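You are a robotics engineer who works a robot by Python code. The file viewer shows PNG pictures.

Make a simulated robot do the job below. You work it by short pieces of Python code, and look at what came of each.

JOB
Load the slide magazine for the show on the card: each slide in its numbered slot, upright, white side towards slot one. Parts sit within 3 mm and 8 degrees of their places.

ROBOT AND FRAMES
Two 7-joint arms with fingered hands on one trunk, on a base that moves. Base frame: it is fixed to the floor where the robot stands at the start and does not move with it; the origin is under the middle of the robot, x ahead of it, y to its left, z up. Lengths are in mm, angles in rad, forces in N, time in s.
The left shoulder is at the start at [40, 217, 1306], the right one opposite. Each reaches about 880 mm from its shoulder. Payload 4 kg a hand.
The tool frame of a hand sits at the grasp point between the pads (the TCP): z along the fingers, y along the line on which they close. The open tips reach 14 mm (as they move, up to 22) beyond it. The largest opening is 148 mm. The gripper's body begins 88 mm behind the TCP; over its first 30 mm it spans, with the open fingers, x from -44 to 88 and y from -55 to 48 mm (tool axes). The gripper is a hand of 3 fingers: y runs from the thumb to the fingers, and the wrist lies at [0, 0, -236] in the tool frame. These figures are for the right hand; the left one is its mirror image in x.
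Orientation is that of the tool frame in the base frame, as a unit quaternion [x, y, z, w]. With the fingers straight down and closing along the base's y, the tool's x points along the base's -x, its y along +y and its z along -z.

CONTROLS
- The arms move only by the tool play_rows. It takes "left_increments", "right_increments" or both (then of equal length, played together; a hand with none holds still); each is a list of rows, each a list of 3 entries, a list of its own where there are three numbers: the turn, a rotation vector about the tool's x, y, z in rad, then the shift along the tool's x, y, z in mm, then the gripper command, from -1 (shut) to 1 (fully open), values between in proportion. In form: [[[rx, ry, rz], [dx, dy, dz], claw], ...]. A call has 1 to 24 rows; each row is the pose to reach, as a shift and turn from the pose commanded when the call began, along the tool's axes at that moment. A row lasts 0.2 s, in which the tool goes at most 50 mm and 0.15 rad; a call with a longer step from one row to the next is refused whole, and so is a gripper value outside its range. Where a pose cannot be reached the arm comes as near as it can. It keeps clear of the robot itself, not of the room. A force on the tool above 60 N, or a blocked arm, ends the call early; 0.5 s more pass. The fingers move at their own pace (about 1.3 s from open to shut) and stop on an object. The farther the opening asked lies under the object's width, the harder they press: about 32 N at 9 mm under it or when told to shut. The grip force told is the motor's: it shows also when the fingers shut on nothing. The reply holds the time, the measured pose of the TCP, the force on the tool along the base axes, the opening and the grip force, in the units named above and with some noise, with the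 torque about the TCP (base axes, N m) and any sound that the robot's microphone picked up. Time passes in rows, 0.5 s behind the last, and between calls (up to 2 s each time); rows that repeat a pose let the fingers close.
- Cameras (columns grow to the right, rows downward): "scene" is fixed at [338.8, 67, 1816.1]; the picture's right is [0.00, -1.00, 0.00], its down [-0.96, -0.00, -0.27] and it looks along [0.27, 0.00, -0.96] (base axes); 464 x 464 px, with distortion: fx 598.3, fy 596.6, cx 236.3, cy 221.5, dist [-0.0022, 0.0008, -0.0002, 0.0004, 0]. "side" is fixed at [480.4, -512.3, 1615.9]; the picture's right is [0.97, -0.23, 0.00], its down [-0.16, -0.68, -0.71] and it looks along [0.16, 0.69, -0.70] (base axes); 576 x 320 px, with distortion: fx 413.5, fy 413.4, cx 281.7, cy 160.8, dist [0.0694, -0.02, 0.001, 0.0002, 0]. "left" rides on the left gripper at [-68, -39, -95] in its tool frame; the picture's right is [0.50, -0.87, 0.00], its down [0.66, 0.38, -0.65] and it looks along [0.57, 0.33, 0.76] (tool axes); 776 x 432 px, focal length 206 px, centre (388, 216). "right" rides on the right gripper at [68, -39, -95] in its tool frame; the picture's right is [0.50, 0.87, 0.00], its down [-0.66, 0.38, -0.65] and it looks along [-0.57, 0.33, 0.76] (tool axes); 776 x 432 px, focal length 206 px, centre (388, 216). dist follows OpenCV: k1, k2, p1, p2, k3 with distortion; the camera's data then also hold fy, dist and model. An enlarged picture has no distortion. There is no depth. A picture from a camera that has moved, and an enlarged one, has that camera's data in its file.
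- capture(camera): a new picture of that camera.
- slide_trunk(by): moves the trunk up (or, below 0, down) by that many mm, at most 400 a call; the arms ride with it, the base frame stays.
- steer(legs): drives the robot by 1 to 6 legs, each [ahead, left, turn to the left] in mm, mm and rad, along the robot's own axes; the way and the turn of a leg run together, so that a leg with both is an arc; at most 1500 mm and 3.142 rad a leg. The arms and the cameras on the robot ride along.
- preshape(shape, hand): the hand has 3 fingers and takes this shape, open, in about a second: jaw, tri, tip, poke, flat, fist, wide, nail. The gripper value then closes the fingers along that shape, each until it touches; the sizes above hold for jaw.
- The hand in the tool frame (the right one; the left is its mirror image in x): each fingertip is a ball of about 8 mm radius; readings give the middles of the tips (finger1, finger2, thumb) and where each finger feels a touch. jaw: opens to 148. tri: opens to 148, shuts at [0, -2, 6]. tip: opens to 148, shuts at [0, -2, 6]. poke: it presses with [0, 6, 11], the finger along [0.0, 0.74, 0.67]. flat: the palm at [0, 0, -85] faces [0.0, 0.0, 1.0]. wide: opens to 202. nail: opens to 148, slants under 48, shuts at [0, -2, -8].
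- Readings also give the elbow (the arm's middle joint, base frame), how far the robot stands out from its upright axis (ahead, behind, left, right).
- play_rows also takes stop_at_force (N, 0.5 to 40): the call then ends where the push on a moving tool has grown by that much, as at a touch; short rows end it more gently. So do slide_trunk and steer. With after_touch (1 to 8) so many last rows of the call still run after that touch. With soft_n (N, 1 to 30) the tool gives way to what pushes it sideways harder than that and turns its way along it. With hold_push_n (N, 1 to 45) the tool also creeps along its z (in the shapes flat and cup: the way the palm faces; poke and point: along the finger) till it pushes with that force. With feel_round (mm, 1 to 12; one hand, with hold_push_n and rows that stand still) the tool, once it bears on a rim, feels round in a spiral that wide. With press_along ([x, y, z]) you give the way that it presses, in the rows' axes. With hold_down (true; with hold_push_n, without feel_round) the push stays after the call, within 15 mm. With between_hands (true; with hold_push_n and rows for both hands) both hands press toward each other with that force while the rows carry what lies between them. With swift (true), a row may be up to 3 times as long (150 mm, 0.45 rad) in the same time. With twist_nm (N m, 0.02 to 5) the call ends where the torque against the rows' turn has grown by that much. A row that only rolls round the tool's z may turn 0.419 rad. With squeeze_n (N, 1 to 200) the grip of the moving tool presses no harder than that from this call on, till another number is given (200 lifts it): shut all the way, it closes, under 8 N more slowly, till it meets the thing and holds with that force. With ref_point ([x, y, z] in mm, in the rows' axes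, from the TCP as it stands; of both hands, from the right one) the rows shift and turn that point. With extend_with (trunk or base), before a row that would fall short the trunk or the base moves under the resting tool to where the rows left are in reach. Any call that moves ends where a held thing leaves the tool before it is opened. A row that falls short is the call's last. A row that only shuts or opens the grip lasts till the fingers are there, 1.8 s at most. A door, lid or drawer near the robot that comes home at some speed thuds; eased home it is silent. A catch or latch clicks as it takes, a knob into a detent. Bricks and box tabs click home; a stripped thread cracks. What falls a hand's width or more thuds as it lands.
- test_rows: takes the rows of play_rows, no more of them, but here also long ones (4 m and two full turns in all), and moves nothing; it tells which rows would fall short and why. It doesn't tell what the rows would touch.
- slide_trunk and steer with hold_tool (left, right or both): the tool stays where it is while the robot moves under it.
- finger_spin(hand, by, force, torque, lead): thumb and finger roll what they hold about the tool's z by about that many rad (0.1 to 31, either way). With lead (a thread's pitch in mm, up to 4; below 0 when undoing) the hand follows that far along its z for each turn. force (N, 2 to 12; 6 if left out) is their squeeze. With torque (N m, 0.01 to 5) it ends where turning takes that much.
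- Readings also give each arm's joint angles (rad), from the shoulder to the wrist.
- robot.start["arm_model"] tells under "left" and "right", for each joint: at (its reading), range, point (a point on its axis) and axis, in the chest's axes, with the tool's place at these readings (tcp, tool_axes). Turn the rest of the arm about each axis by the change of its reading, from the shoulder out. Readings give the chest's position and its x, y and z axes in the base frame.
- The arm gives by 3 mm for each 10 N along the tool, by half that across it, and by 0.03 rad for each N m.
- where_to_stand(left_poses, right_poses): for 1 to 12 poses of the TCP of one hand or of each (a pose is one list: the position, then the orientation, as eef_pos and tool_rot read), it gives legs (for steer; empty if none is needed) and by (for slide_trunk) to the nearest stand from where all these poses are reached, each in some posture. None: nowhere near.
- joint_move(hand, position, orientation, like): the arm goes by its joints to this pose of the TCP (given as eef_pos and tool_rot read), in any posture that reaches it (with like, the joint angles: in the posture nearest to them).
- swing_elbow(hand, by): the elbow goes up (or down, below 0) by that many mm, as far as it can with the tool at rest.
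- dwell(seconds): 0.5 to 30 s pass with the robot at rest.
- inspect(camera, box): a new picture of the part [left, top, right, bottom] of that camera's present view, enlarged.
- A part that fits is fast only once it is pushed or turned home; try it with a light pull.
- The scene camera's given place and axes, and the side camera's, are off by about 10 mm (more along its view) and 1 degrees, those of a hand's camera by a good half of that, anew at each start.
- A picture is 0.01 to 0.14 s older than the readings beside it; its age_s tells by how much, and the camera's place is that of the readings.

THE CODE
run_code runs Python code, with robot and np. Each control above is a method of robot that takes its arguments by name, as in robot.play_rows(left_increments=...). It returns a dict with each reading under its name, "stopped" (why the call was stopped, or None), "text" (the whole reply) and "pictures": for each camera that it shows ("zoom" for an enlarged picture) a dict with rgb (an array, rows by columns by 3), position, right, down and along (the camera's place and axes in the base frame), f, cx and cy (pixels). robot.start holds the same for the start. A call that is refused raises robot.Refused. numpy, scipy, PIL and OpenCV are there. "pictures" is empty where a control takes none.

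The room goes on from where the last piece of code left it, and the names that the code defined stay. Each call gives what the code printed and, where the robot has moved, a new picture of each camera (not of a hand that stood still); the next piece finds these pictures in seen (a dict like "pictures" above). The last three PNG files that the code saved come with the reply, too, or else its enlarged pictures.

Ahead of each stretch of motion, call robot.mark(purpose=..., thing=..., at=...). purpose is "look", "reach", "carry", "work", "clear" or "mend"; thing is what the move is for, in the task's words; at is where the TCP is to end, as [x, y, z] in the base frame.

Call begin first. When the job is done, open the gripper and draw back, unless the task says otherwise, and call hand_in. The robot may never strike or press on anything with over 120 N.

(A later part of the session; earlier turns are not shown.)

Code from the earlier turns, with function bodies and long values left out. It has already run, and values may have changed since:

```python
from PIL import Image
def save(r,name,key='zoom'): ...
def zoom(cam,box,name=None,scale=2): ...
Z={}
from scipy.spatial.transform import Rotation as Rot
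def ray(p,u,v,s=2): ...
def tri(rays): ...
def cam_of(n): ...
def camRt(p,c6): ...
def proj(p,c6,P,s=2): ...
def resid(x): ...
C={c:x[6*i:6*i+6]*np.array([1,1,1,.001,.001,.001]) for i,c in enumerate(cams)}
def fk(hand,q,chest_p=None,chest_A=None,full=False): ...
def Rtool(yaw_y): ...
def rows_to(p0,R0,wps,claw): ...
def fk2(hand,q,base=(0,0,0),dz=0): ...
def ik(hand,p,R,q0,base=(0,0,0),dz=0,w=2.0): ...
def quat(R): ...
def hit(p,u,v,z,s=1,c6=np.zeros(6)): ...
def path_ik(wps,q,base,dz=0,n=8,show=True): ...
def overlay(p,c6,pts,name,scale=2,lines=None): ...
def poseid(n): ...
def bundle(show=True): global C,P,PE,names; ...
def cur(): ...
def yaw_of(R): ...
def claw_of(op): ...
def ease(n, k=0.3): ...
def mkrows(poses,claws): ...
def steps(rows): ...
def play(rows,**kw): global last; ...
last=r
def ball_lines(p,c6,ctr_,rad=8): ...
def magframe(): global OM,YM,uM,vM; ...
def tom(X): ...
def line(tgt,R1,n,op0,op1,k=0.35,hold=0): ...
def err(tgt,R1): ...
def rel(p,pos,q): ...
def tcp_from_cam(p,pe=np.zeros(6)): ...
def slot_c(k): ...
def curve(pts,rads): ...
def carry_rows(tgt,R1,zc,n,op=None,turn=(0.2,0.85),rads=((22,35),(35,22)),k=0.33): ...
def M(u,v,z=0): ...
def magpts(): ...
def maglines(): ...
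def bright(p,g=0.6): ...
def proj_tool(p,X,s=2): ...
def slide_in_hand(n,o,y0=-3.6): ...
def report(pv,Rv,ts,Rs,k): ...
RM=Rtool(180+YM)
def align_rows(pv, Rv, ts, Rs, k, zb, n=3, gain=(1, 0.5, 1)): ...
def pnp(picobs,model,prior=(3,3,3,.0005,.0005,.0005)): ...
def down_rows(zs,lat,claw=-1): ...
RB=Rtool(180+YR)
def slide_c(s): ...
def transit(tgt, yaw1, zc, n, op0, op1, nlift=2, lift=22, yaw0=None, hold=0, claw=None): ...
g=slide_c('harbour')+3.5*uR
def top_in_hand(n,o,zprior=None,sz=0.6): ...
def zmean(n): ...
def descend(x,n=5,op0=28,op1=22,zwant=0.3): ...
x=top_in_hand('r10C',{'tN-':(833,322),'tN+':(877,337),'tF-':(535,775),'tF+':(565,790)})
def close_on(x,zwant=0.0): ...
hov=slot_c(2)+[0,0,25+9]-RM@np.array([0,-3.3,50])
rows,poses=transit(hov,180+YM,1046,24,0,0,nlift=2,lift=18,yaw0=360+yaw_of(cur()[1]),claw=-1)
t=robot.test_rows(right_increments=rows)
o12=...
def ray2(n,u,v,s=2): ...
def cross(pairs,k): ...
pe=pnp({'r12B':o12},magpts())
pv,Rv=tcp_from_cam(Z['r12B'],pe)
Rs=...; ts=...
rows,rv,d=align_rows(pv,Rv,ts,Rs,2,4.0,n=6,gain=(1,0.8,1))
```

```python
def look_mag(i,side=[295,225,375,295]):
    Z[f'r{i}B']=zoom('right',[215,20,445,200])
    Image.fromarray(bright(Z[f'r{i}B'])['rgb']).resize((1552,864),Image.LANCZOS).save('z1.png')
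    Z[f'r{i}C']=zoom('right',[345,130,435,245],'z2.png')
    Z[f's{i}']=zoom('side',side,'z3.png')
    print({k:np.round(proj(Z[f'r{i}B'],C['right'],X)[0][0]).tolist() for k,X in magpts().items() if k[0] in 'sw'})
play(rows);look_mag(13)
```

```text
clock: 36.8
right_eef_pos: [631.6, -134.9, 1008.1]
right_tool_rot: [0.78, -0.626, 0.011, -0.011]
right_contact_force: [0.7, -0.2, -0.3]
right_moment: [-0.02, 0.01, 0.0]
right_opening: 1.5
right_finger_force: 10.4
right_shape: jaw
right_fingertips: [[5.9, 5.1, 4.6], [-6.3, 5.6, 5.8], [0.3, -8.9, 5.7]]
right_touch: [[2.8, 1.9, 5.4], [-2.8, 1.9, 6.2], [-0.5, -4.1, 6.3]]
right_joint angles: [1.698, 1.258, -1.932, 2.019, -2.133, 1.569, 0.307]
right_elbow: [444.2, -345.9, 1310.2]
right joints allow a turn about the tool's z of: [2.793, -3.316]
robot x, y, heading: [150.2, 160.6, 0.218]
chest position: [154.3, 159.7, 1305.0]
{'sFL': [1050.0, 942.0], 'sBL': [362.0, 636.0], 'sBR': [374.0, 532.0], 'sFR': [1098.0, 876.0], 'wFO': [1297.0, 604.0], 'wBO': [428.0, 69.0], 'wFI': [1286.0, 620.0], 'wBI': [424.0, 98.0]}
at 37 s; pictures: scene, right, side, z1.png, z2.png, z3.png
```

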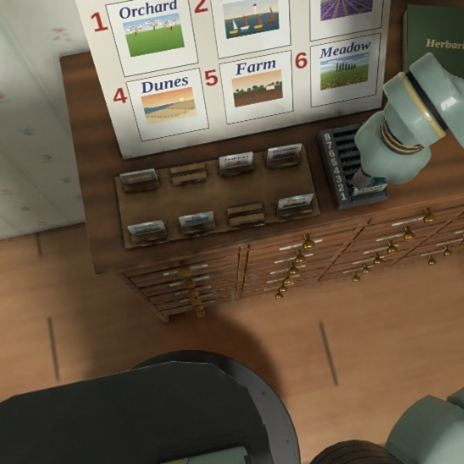

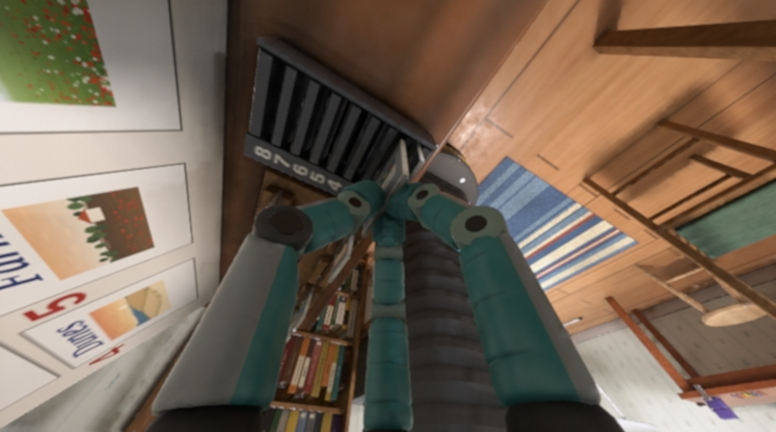

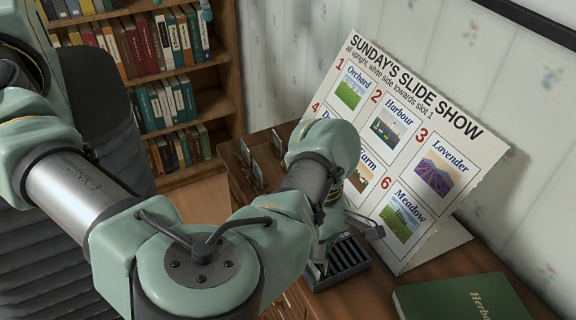

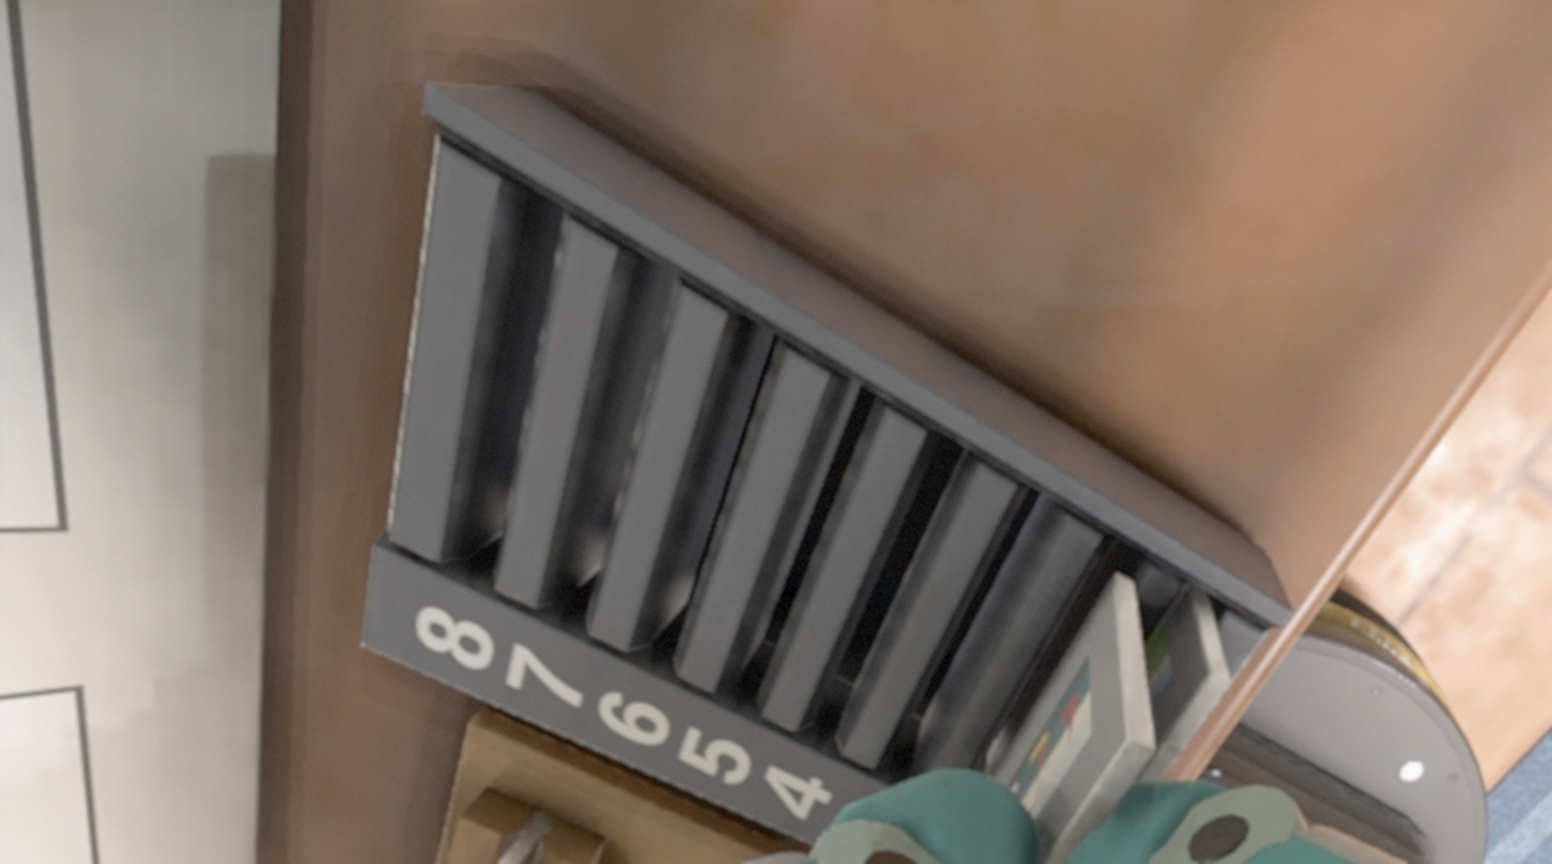

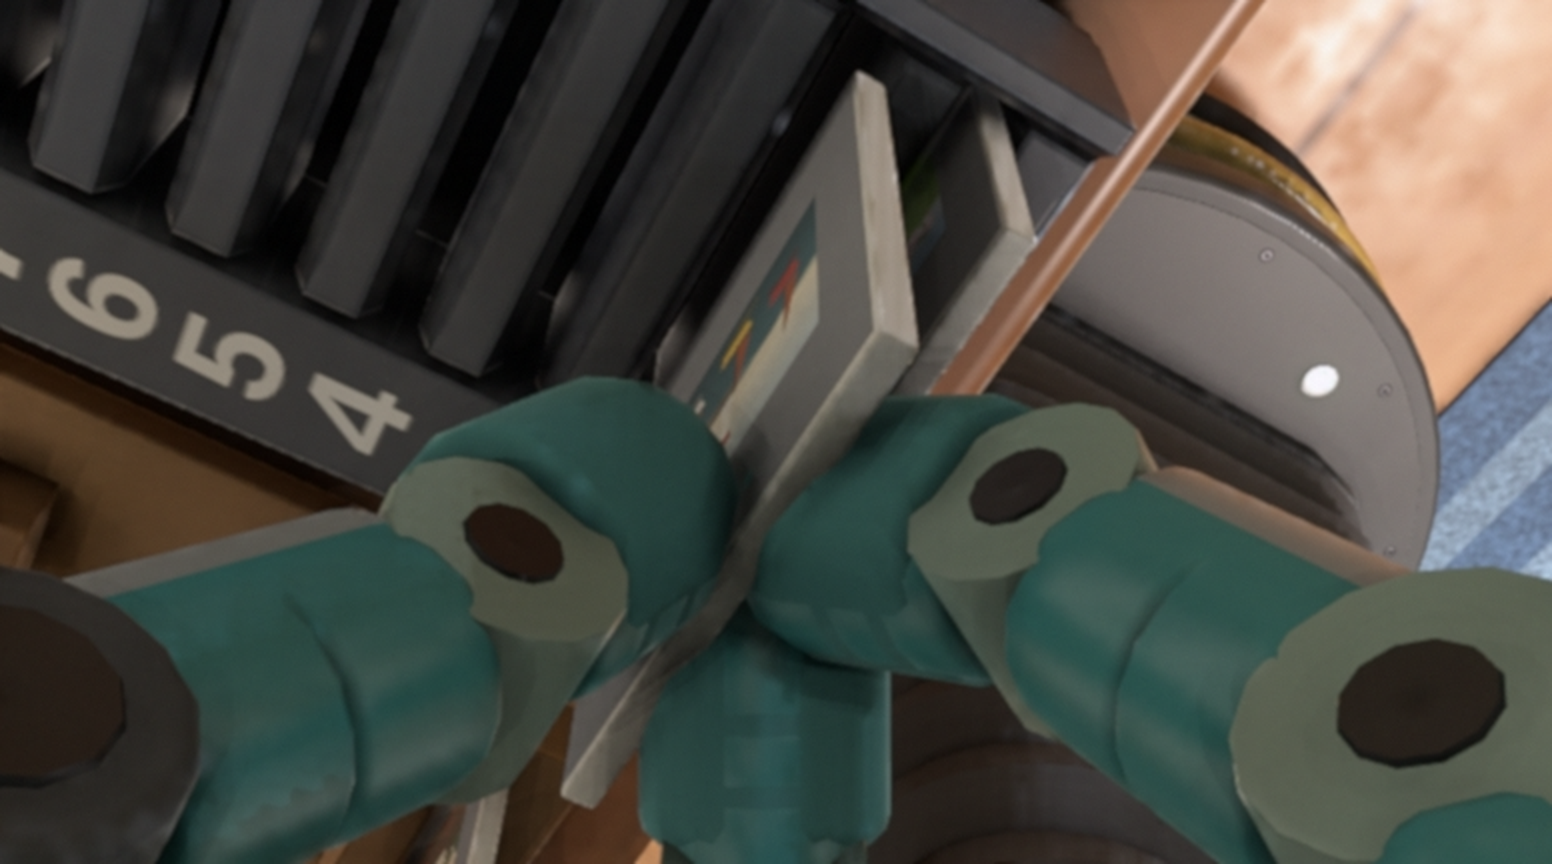

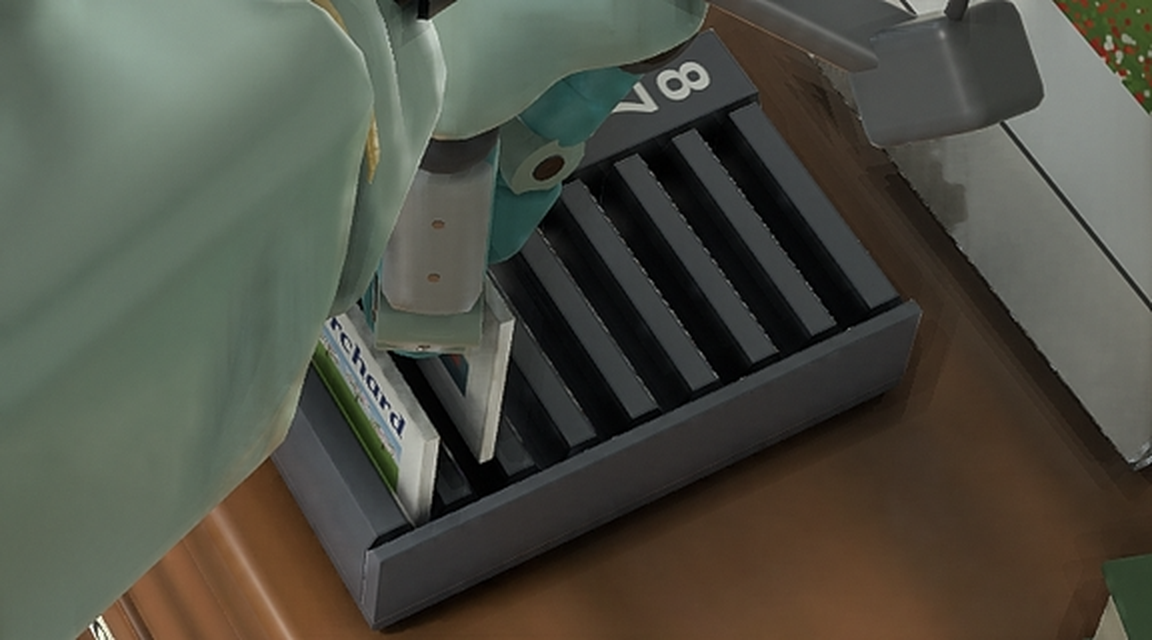

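```python
o13={'wBO':(427,83),'wBI':(423,112),'sBR':(373,543),'sBL':(362,646),'wFO':(1294,613),'wFI':(1283,629),'8LF':(440,561),'7LB':(496,590),'7LF':(537,609),'6LB':(588,634),'6LF':(625,652),'5LB':(675,676),'5LF':(711,693),'4LB':(760,716),'4LF':(793,732),'3LB':(839,755),'3LF':(871,770),'6RB':(683,288),'6RF':(728,314),'5RB':(789,349),'5RF':(830,375),'4RB':(888,408),'4RF':(927,431),'3RB':(980,463),'3RF':(1017,485),'2RB':(1068,515),'2RF':(1102,535)}
pe=pnp({'r13B':o13},magpts());PE['r13']=pe
pv,Rv=tcp_from_cam(Z['r13B'],pe);print(pv,Rv[:,2]*1000,yaw_of(Rv),cur()[0])
report(pv,Rv,ts,Rs,2)
cross([(('r13C',883,83),('s13',478,463)),(('r13C',853,70),('s13',493,458)),(('r13C',919,346),('s13',500,324)),(('r13C',873,332),('s13',515,318))],2)
print('orchard top');cross([(('r13C',1036,241),('s13',424,443)),(('r13C',1002,228),('s13',440,437))],1)
for t in last['right_fingertips']: print('tip',tom(pv+Rv@np.array(t)))
```

```text
pnp [ 0.44 -1.36 -0.19 -0.98] rms px 1.4284658729909696 max 3.897197632335974
[ 631.31 -136.04 1006.45] [  30.17    4.28 -999.54] -167.42022179374658 [ 631.6 -134.9 1008.1]
top mid rel. slot (u,v,z) [-0.39  0.76 55.35]
bottom mid rel. slot (u,v,z) [-0.37  0.94  5.35]
bottom near rel. slot (u,v,z) [ -0.41 -24.06   5.25]
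bottom far rel. slot (u,v,z) [-0.33 25.94  5.44]
 stereo [ -1.85 -24.16   6.06] 0.3
 stereo [  1.25 -24.13   6.  ] 0.04
 stereo [ -1.78 -24.69  56.19] 0.27
 stereo [  1.43 -24.34  56.02] 0.07
orchard top
 stereo [ -1.71 -24.82  25.27] 0.14
 stereo [  1.58 -24.73  25.33] 0.19
tip [ 18.51 -32.79  49.56]
tip [ 18.03 -20.6   48.32]
tip [ 32.53 -27.17  48.88]
at 37 s; pictures: none, as the robot has not moved
```

```python
zstart=cur()[0][2]
robot.mark(purpose='carry',thing='Harbour slide into slot 2',at=(cur()[0]-[0,0,14.5]).tolist())
play(down_rows([2,5.5,9.5,12.5,14.3],0.3*uM-0.7*vM),stop_at_force=3)
print(last['stopped'],zstart-cur()[0][2])
look_mag(14)
```

```text
clock: 38.3
right_eef_pos: [632.9, -135.8, 993.3]
right_tool_rot: [0.78, -0.626, 0.011, -0.011]
right_contact_force: [0.0, 0.0, -0.4]
right_moment: [0.0, 0.06, -0.04]
right_opening: 1.5
right_finger_force: 10.1
right_shape: jaw
right_fingertips: [[5.9, 5.1, 4.6], [-6.3, 5.6, 5.8], [0.3, -8.9, 5.7]]
right_touch: [[3.0, 1.6, 6.1], [-2.6, 2.7, 6.2], [-0.1, -3.8, 6.2]]
right_joint angles: [1.665, 1.246, -1.955, 2.002, -2.136, 1.508, 0.333]
right_elbow: [449.3, -342.8, 1311.7]
right joints allow a turn about the tool's z of: [2.793, -3.491]
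robot x, y, heading: [150.2, 160.6, 0.218]
chest position: [154.5, 160.0, 1307.0]
None 14.800000000000068
{'sFL': [1060.0, 996.0], 'sBL': [324.0, 683.0], 'sBR': [333.0, 575.0], 'sFR': [1111.0, 930.0], 'wFO': [1328.0, 649.0], 'wBO': [378.0, 77.0], 'wFI': [1316.0, 666.0], 'wBI': [375.0, 108.0]}
at 38 s; pictures: scene, right, side, z1.png, z2.png, z3.png
```

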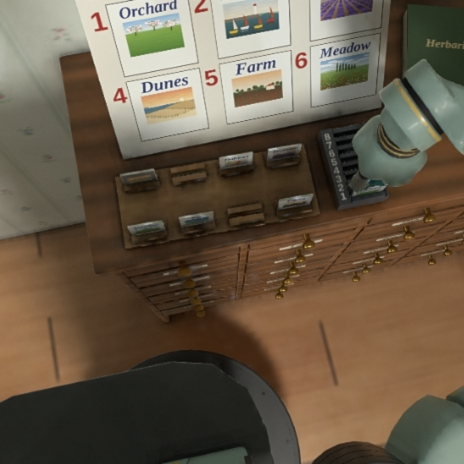

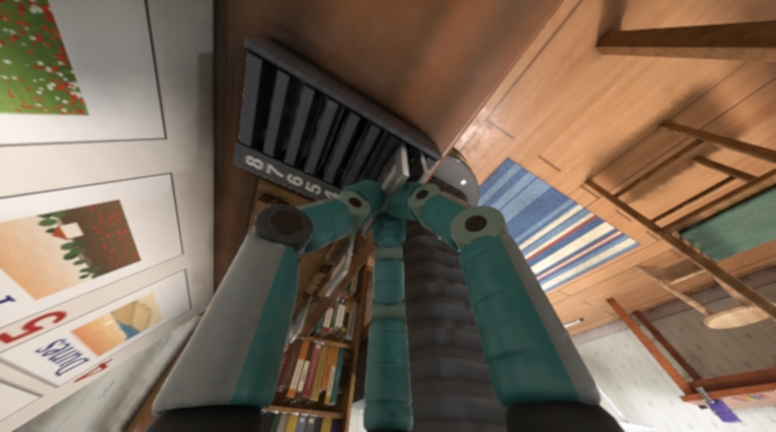

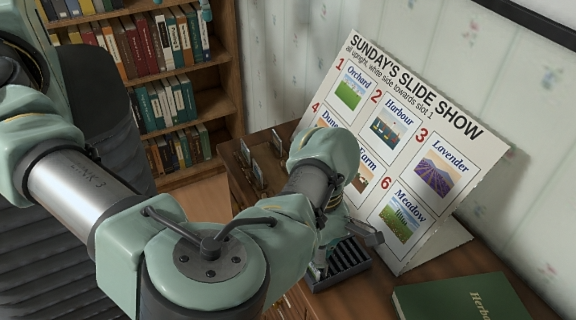

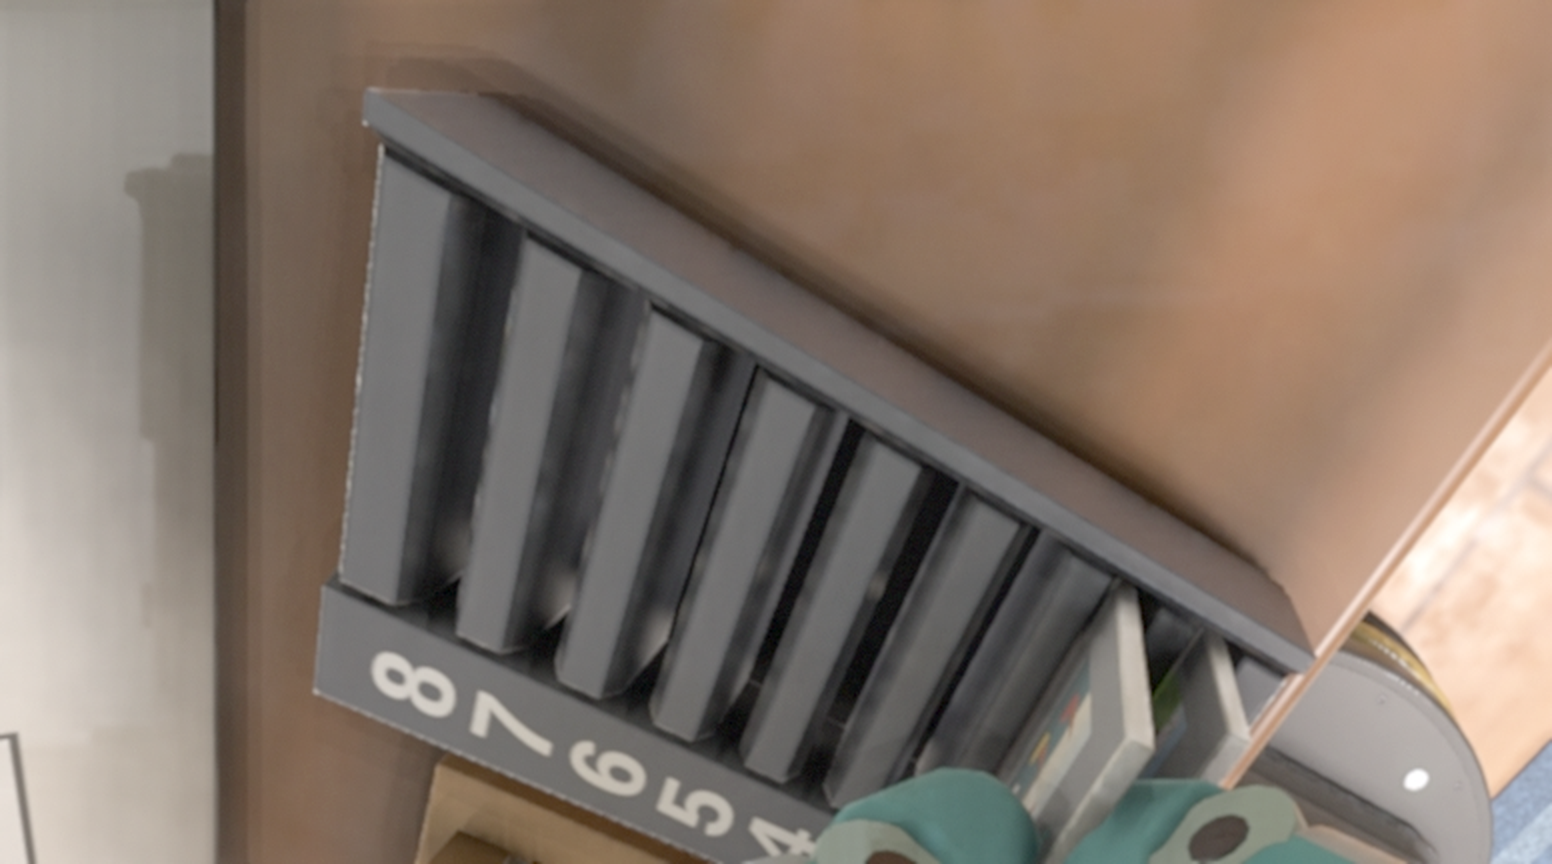

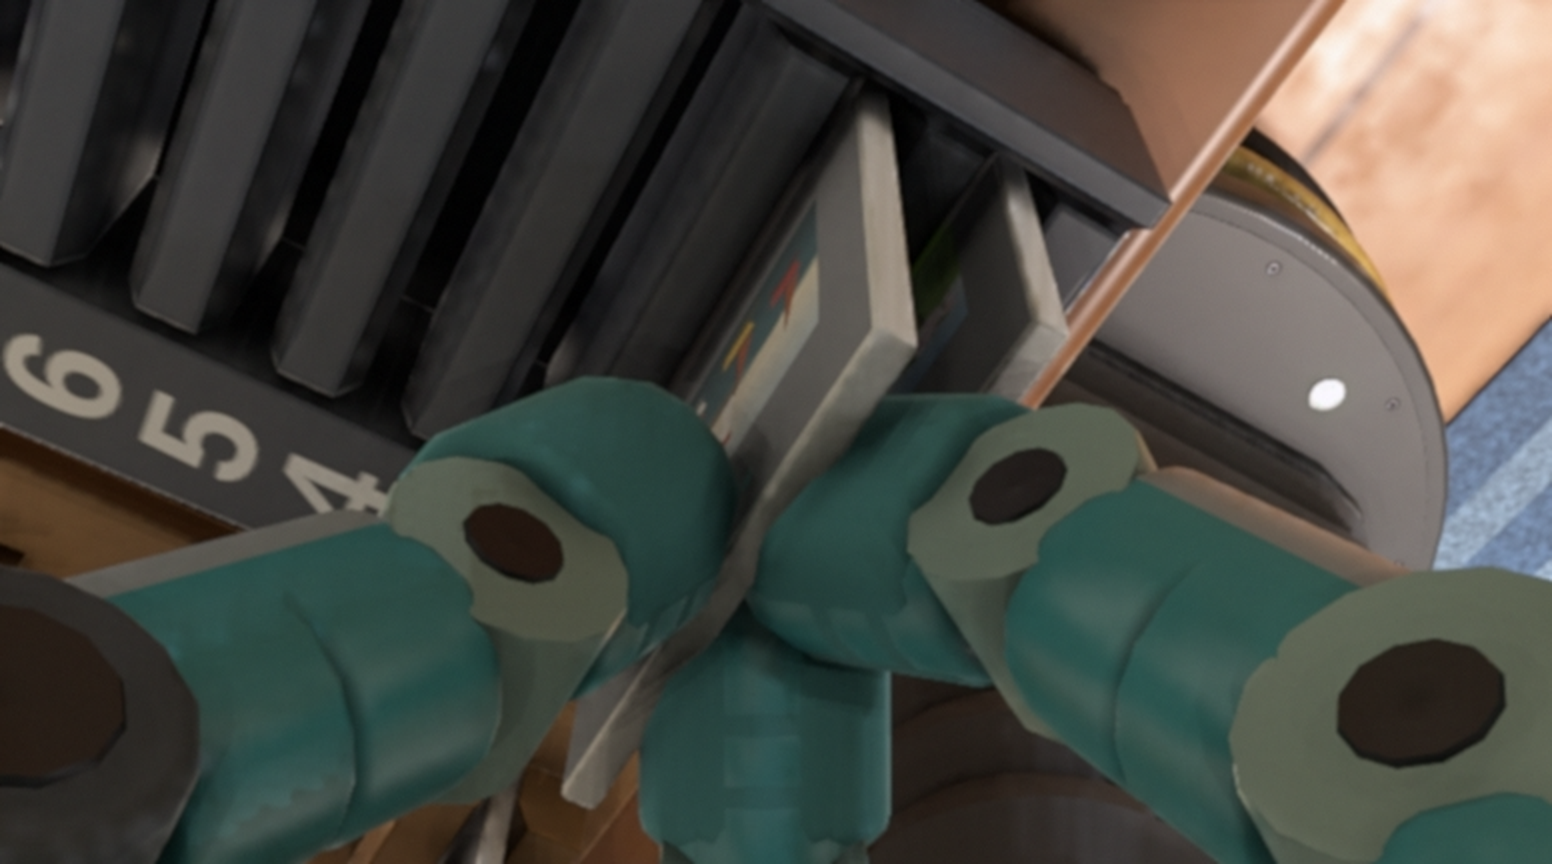

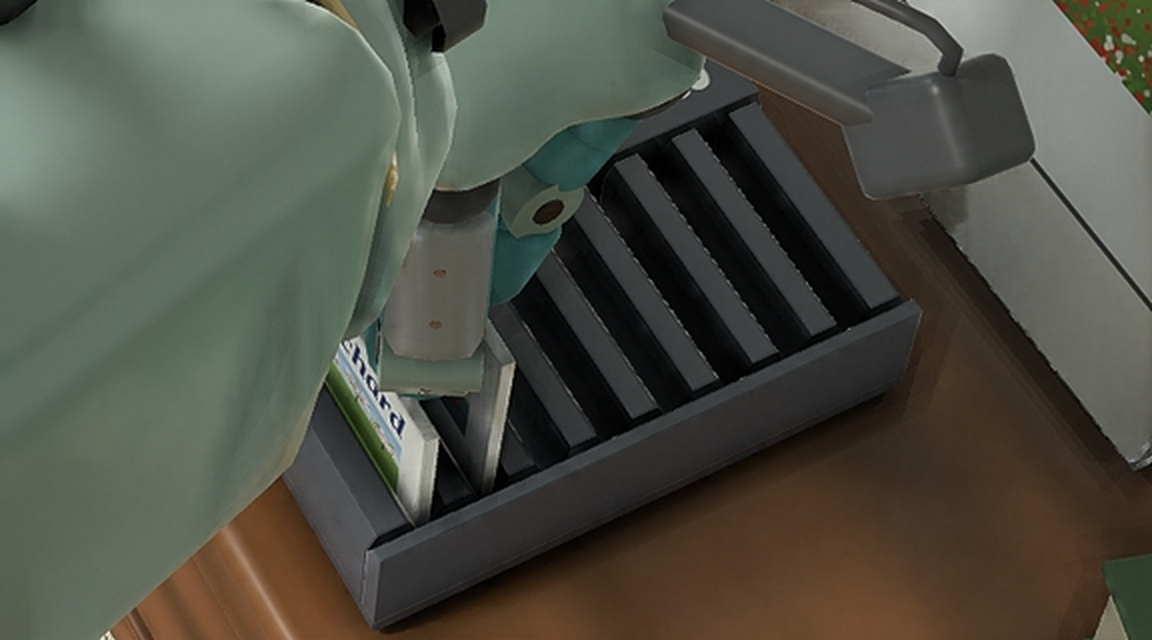

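```python
o14={'wBO':(367,88),'wBI':(363,122),'sBR':(324,585),'sBL':(314,692),'wFO':(1315,659),'wFI':(1303,675),'8LF':(395,605),'7LB':(457,635),'7LF':(502,655),'6LB':(558,682),'6LF':(599,701),'5LB':(654,726),'5LF':(692,743),'4LB':(745,767),'4LF':(781,784),'6RB':(652,308),'6RF':(702,338),'5RB':(769,376),'5RF':(814,402),'4RB':(878,440),'4RF':(921,464),'3RB':(980,498),'3RF':(1020,522)}
pe=pnp({'r14B':o14},magpts());PE['r14']=pe
pv,Rv=tcp_from_cam(Z['r14B'],pe);report(pv,Rv,ts,Rs,2)
cross([(('r14C',918,346),('s14',500,367)),(('r14C',872,332),('s14',515,361))],2)
robot.mark(purpose='clear',thing='Harbour slide in slot 2',at=cur()[0].tolist())
play([[[0,0,0],[0,0,0],claw_of(11)]])
Z['r15C']=zoom('right',[345,130,435,245],'z2.png')
Z['s15']=zoom('side',[295,225,375,295],'z3.png')
```

```text
pnp [ 1.38 -1.32  0.29 -1.48] rms px 2.1709863881576372 max 5.0213607483669875
top mid rel. slot (u,v,z) [ 0.82  0.73 40.31]
bottom mid rel. slot (u,v,z) [ 0.89  0.97 -9.69]
bottom near rel. slot (u,v,z) [  0.79 -24.03  -9.81]
bottom far rel. slot (u,v,z) [ 0.99 25.97 -9.57]
 stereo [ -0.58 -24.78  40.97] 0.11
 stereo [  2.64 -24.49  40.87] 0.24
clock: 39.7
right_eef_pos: [633.0, -136.0, 993.1]
right_tool_rot: [0.78, -0.626, 0.011, -0.011]
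right_contact_force: [0.2, 0.0, 0.7]
right_mean force: [-0.07, -0.17, 0.07]
right_moment: [0.02, -0.02, 0.01]
right_opening: 12.5
right_finger_force: 0.0
right_shape: jaw
right_fingertips: [[11.8, 7.0, 5.1], [-12.3, 7.2, 6.5], [0.7, -14.8, 5.8]]
right_joint angles: [1.663, 1.246, -1.955, 2.0, -2.136, 1.508, 0.333]
right_elbow: [449.3, -342.8, 1311.7]
right joints allow a turn about the tool's z of: [2.793, -3.491]
robot x, y, heading: [150.2, 160.6, 0.218]
chest position: [154.6, 160.0, 1307.0]
at 40 s; pictures: scene, right, side, z2.png, z3.png
```

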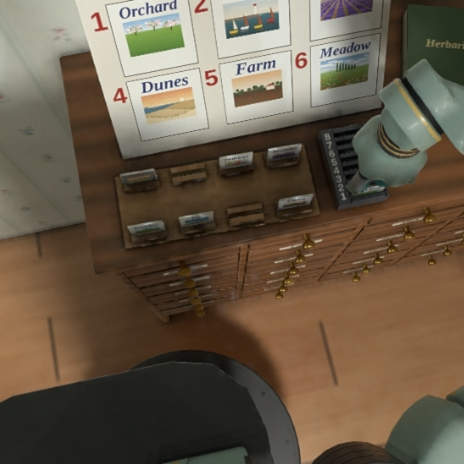

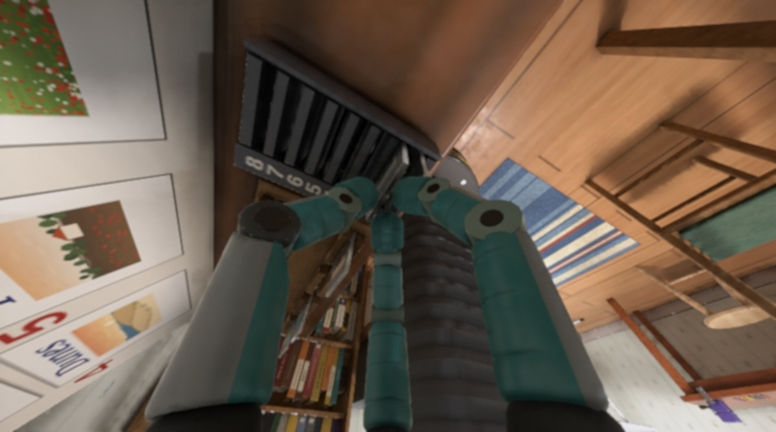

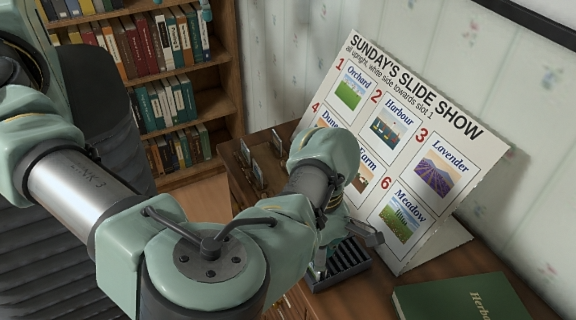

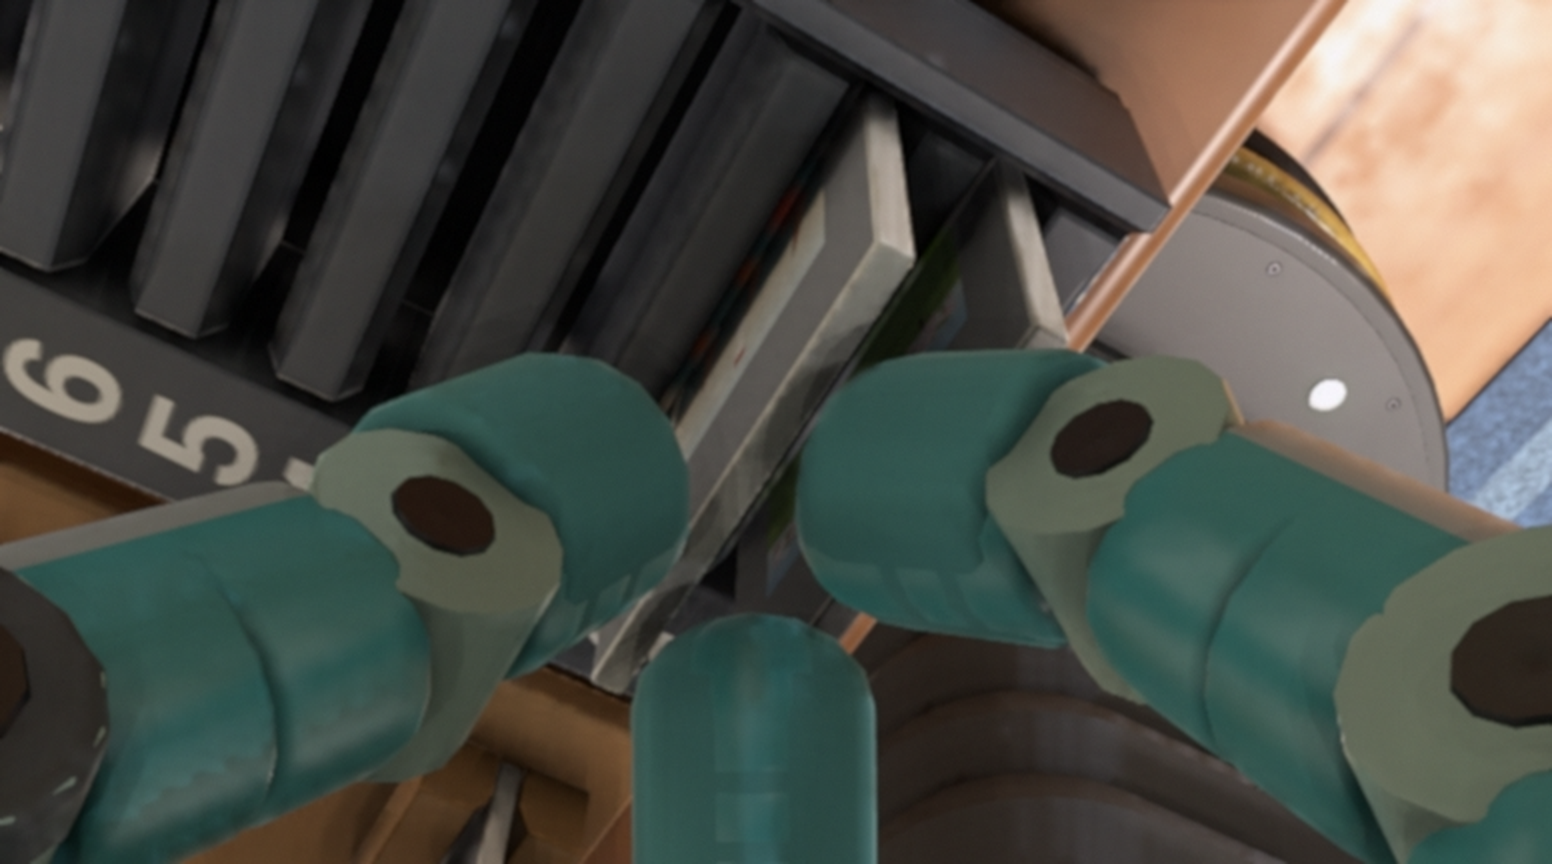

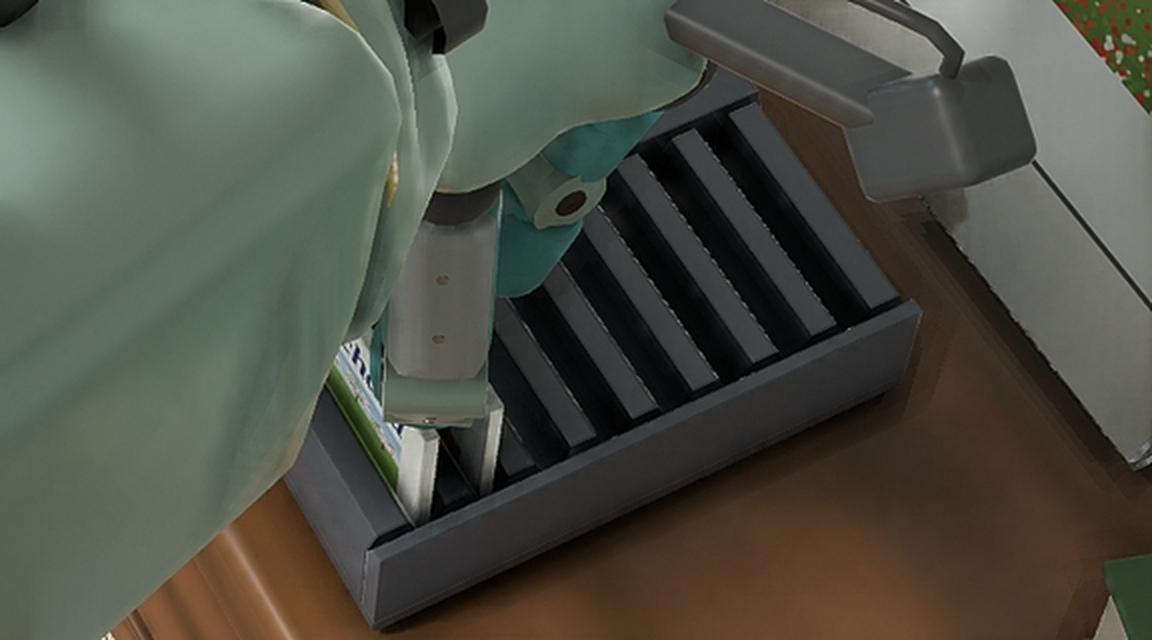

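```python
PE['r15']=PE['r14']
cross([(('r15C',916,258),('s15',489,412)),(('r15C',877,243),('s15',504,406))],2)
TL=Rot.from_rotvec([0.03,0,0]).as_matrix()
def transit2(tgt,R1,zc,n,op0,op1,lift=10,claw=None,k=0.35,rads=None):
    p0,R0=cur();rv=Rot.from_matrix(R0.T@R1).as_rotvec()
    f,Lp=curve([p0,[p0[0],p0[1],zc],[tgt[0],tgt[1],zc],tgt],rads or ((zc-p0[2]-lift,30),(30,zc-tgt[2])))
    ss=ease(n,k)
    poses=[(f(s),R0@Rot.from_rotvec(rv*np.clip((s-.2)/.65,0,1)).as_matrix()) for s in ss]
    return mkrows(poses,[claw if claw is not None else claw_of(op0+(op1-op0)*np.clip((s-.1)/.5,0,1)) for s in ss]),poses
def go(rows):
    print(steps(rows));t=robot.test_rows(right_increments=rows)
    assert 'every row is in reach' in t['text'],t['text']
    play(rows)
def reach(s,label,n):
    global g
    R1=RB@TL
    g=slide_c(s)-R1@np.array([0,-3.4,0]);hov=g+[0,0,22]
    rows,poses=transit2(hov,R1,1016,n,12,26,lift=5)
    robot.mark(purpose='reach',thing=label,at=g.tolist())
    go(rows);err(hov,R1)
reach('lav','Lavender slide',10)
Z['r16C']=zoom('right',[335,110,445,250],'z1.png')
Z['s16']=zoom('side',[282,222,392,296],'z2.png')
```

```text
stereo [ -1.58 -24.69  25.66] 0.09
 stereo [  1.62 -24.54  25.64] 0.18
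(0.005, np.float64(22.7))
clock: 42.2
right_eef_pos: [678.1, -12.0, 999.0]
right_tool_rot: [0.772, -0.635, 0.013, -0.011]
right_contact_force: [0.4, -0.5, -0.4]
right_moment: [0.02, 0.01, -0.02]
right_opening: 25.9
right_finger_force: 0.1
right_shape: jaw
right_fingertips: [[17.6, 10.2, 5.6], [-18.2, 9.2, 6.2], [0.0, -20.3, 5.6]]
right_joint angles: [1.648, 0.899, -1.897, 1.873, -2.089, 1.532, 0.559]
right_elbow: [536.4, -250.0, 1311.7]
right joints allow a turn about the tool's z of: [2.967, -3.665]
robot x, y, heading: [150.2, 160.6, 0.218]
chest position: [156.3, 160.3, 1301.8]
err u,v,z [ 1.13  2.32 -1.25] rot(base) mrad [-5.3 -4.6 -2.3]
at 42 s; pictures: scene, right, side, z1.png, z2.png
```

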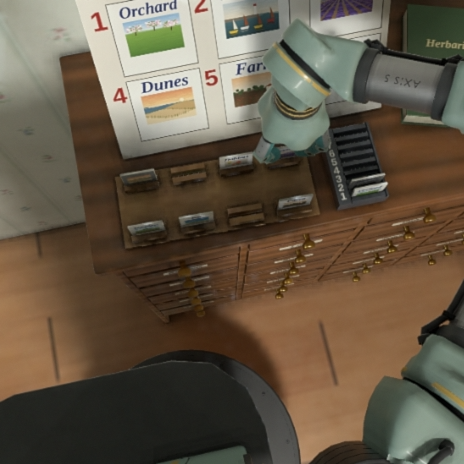

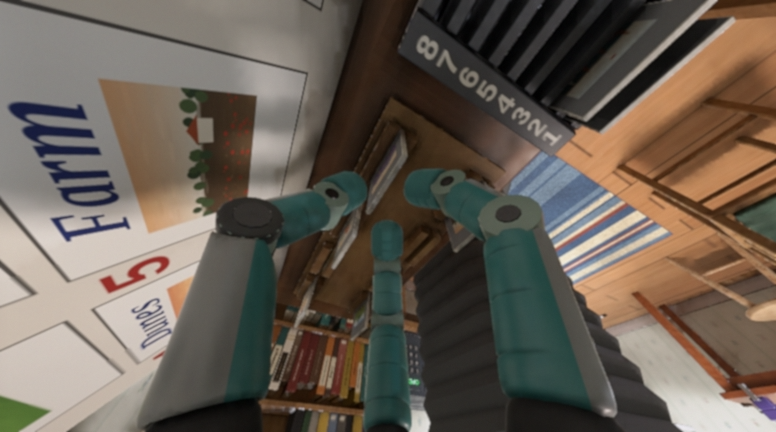

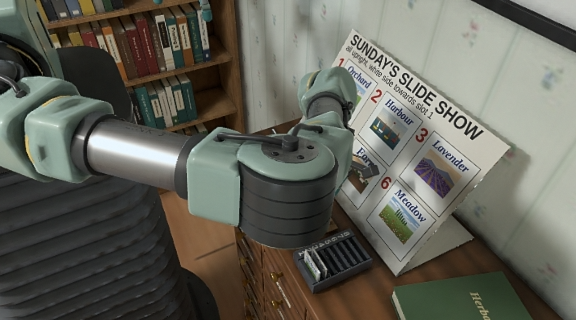

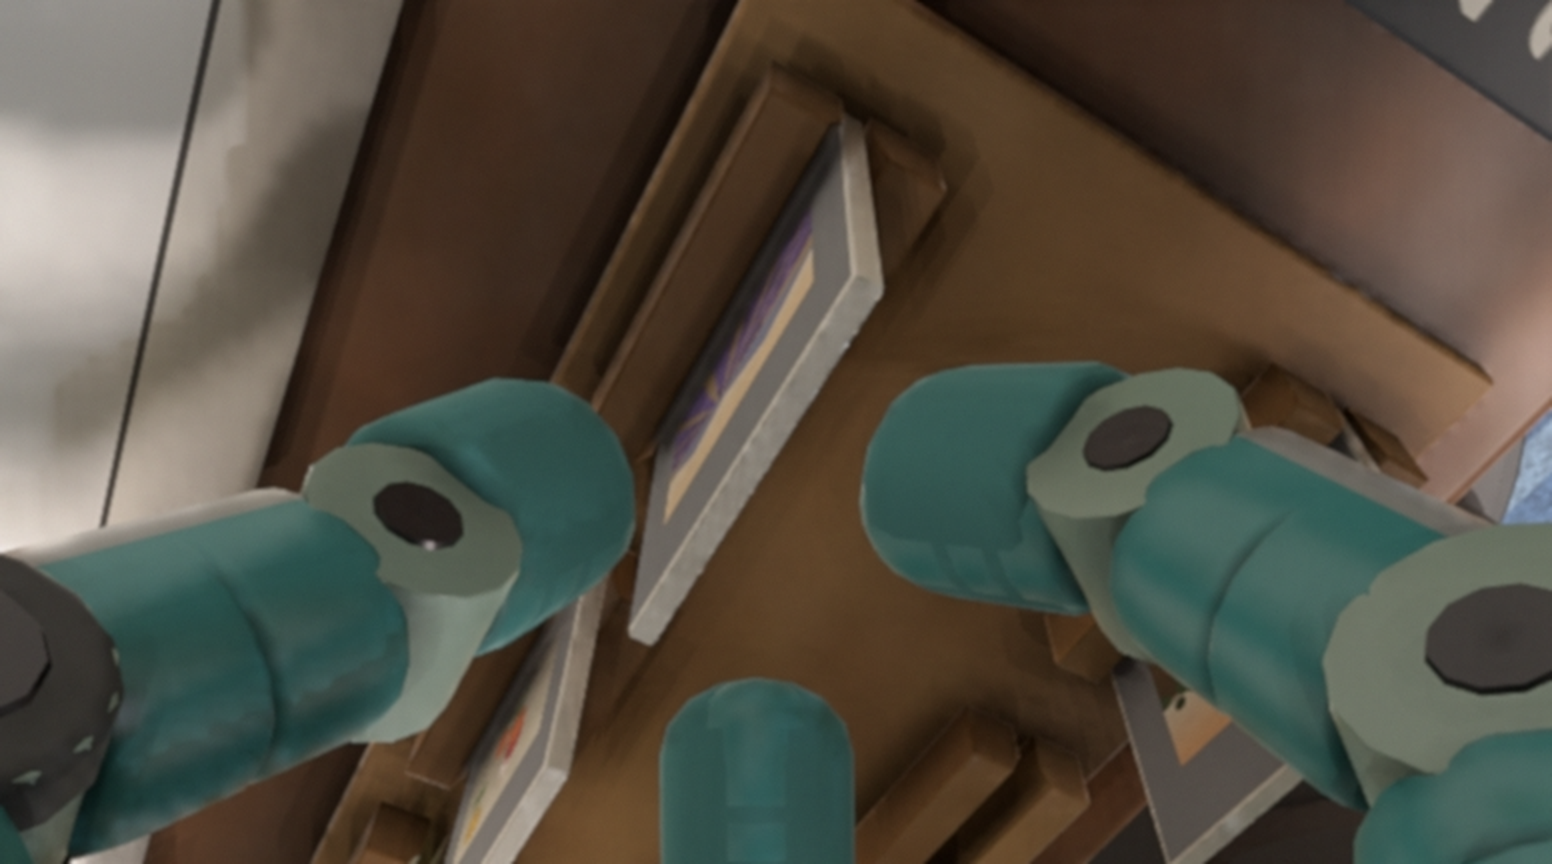

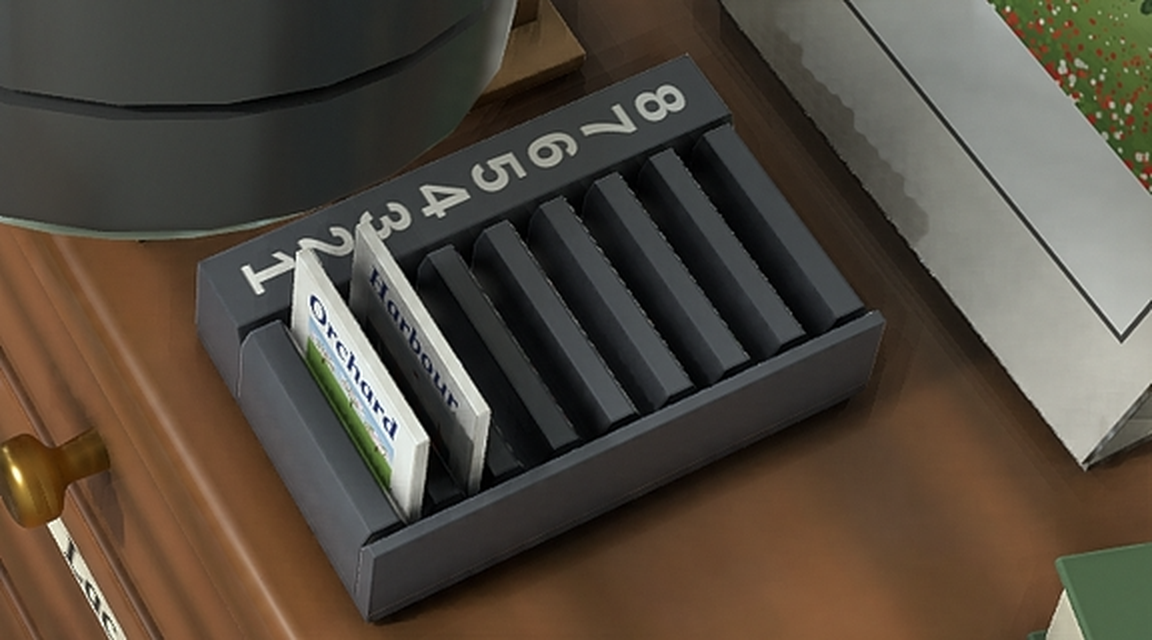

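```python
x=top_in_hand('r16C',{'tN-':(851,276),'tN+':(883,290),'tF-':(628,633),'tF+':(651,645)})
x[3]=0
play(descend(x,op0=26,op1=22,zwant=0.3))
Z['r17C']=zoom('right',[345,130,435,245],'z1.png')
```

```text
top in hand [ 0.63 -2.21 22.02 -1.81] res [ 1.7 -1.  -1.7  1.  -0.9  0.7  0.8 -0.6]
clock: 43.6
right_eef_pos: [675.1, -12.8, 977.6]
right_tool_rot: [0.772, -0.635, 0.013, -0.011]
right_contact_force: [-0.9, -0.1, 0.4]
right_moment: [-0.02, 0.01, 0.01]
right_opening: 21.6
right_finger_force: 0.0
right_shape: jaw
right_fingertips: [[17.2, 9.1, 6.5], [-16.8, 10.0, 5.4], [-0.1, -18.8, 5.9]]
right_joint angles: [1.599, 0.897, -1.901, 1.864, -2.115, 1.492, 0.579]
right_elbow: [537.3, -250.1, 1298.0]
right joints allow a turn about the tool's z of: [2.967, -3.665]
robot x, y, heading: [150.2, 160.6, 0.218]
chest position: [156.3, 160.4, 1301.8]
at 44 s; pictures: scene, right, side, z1.png
```

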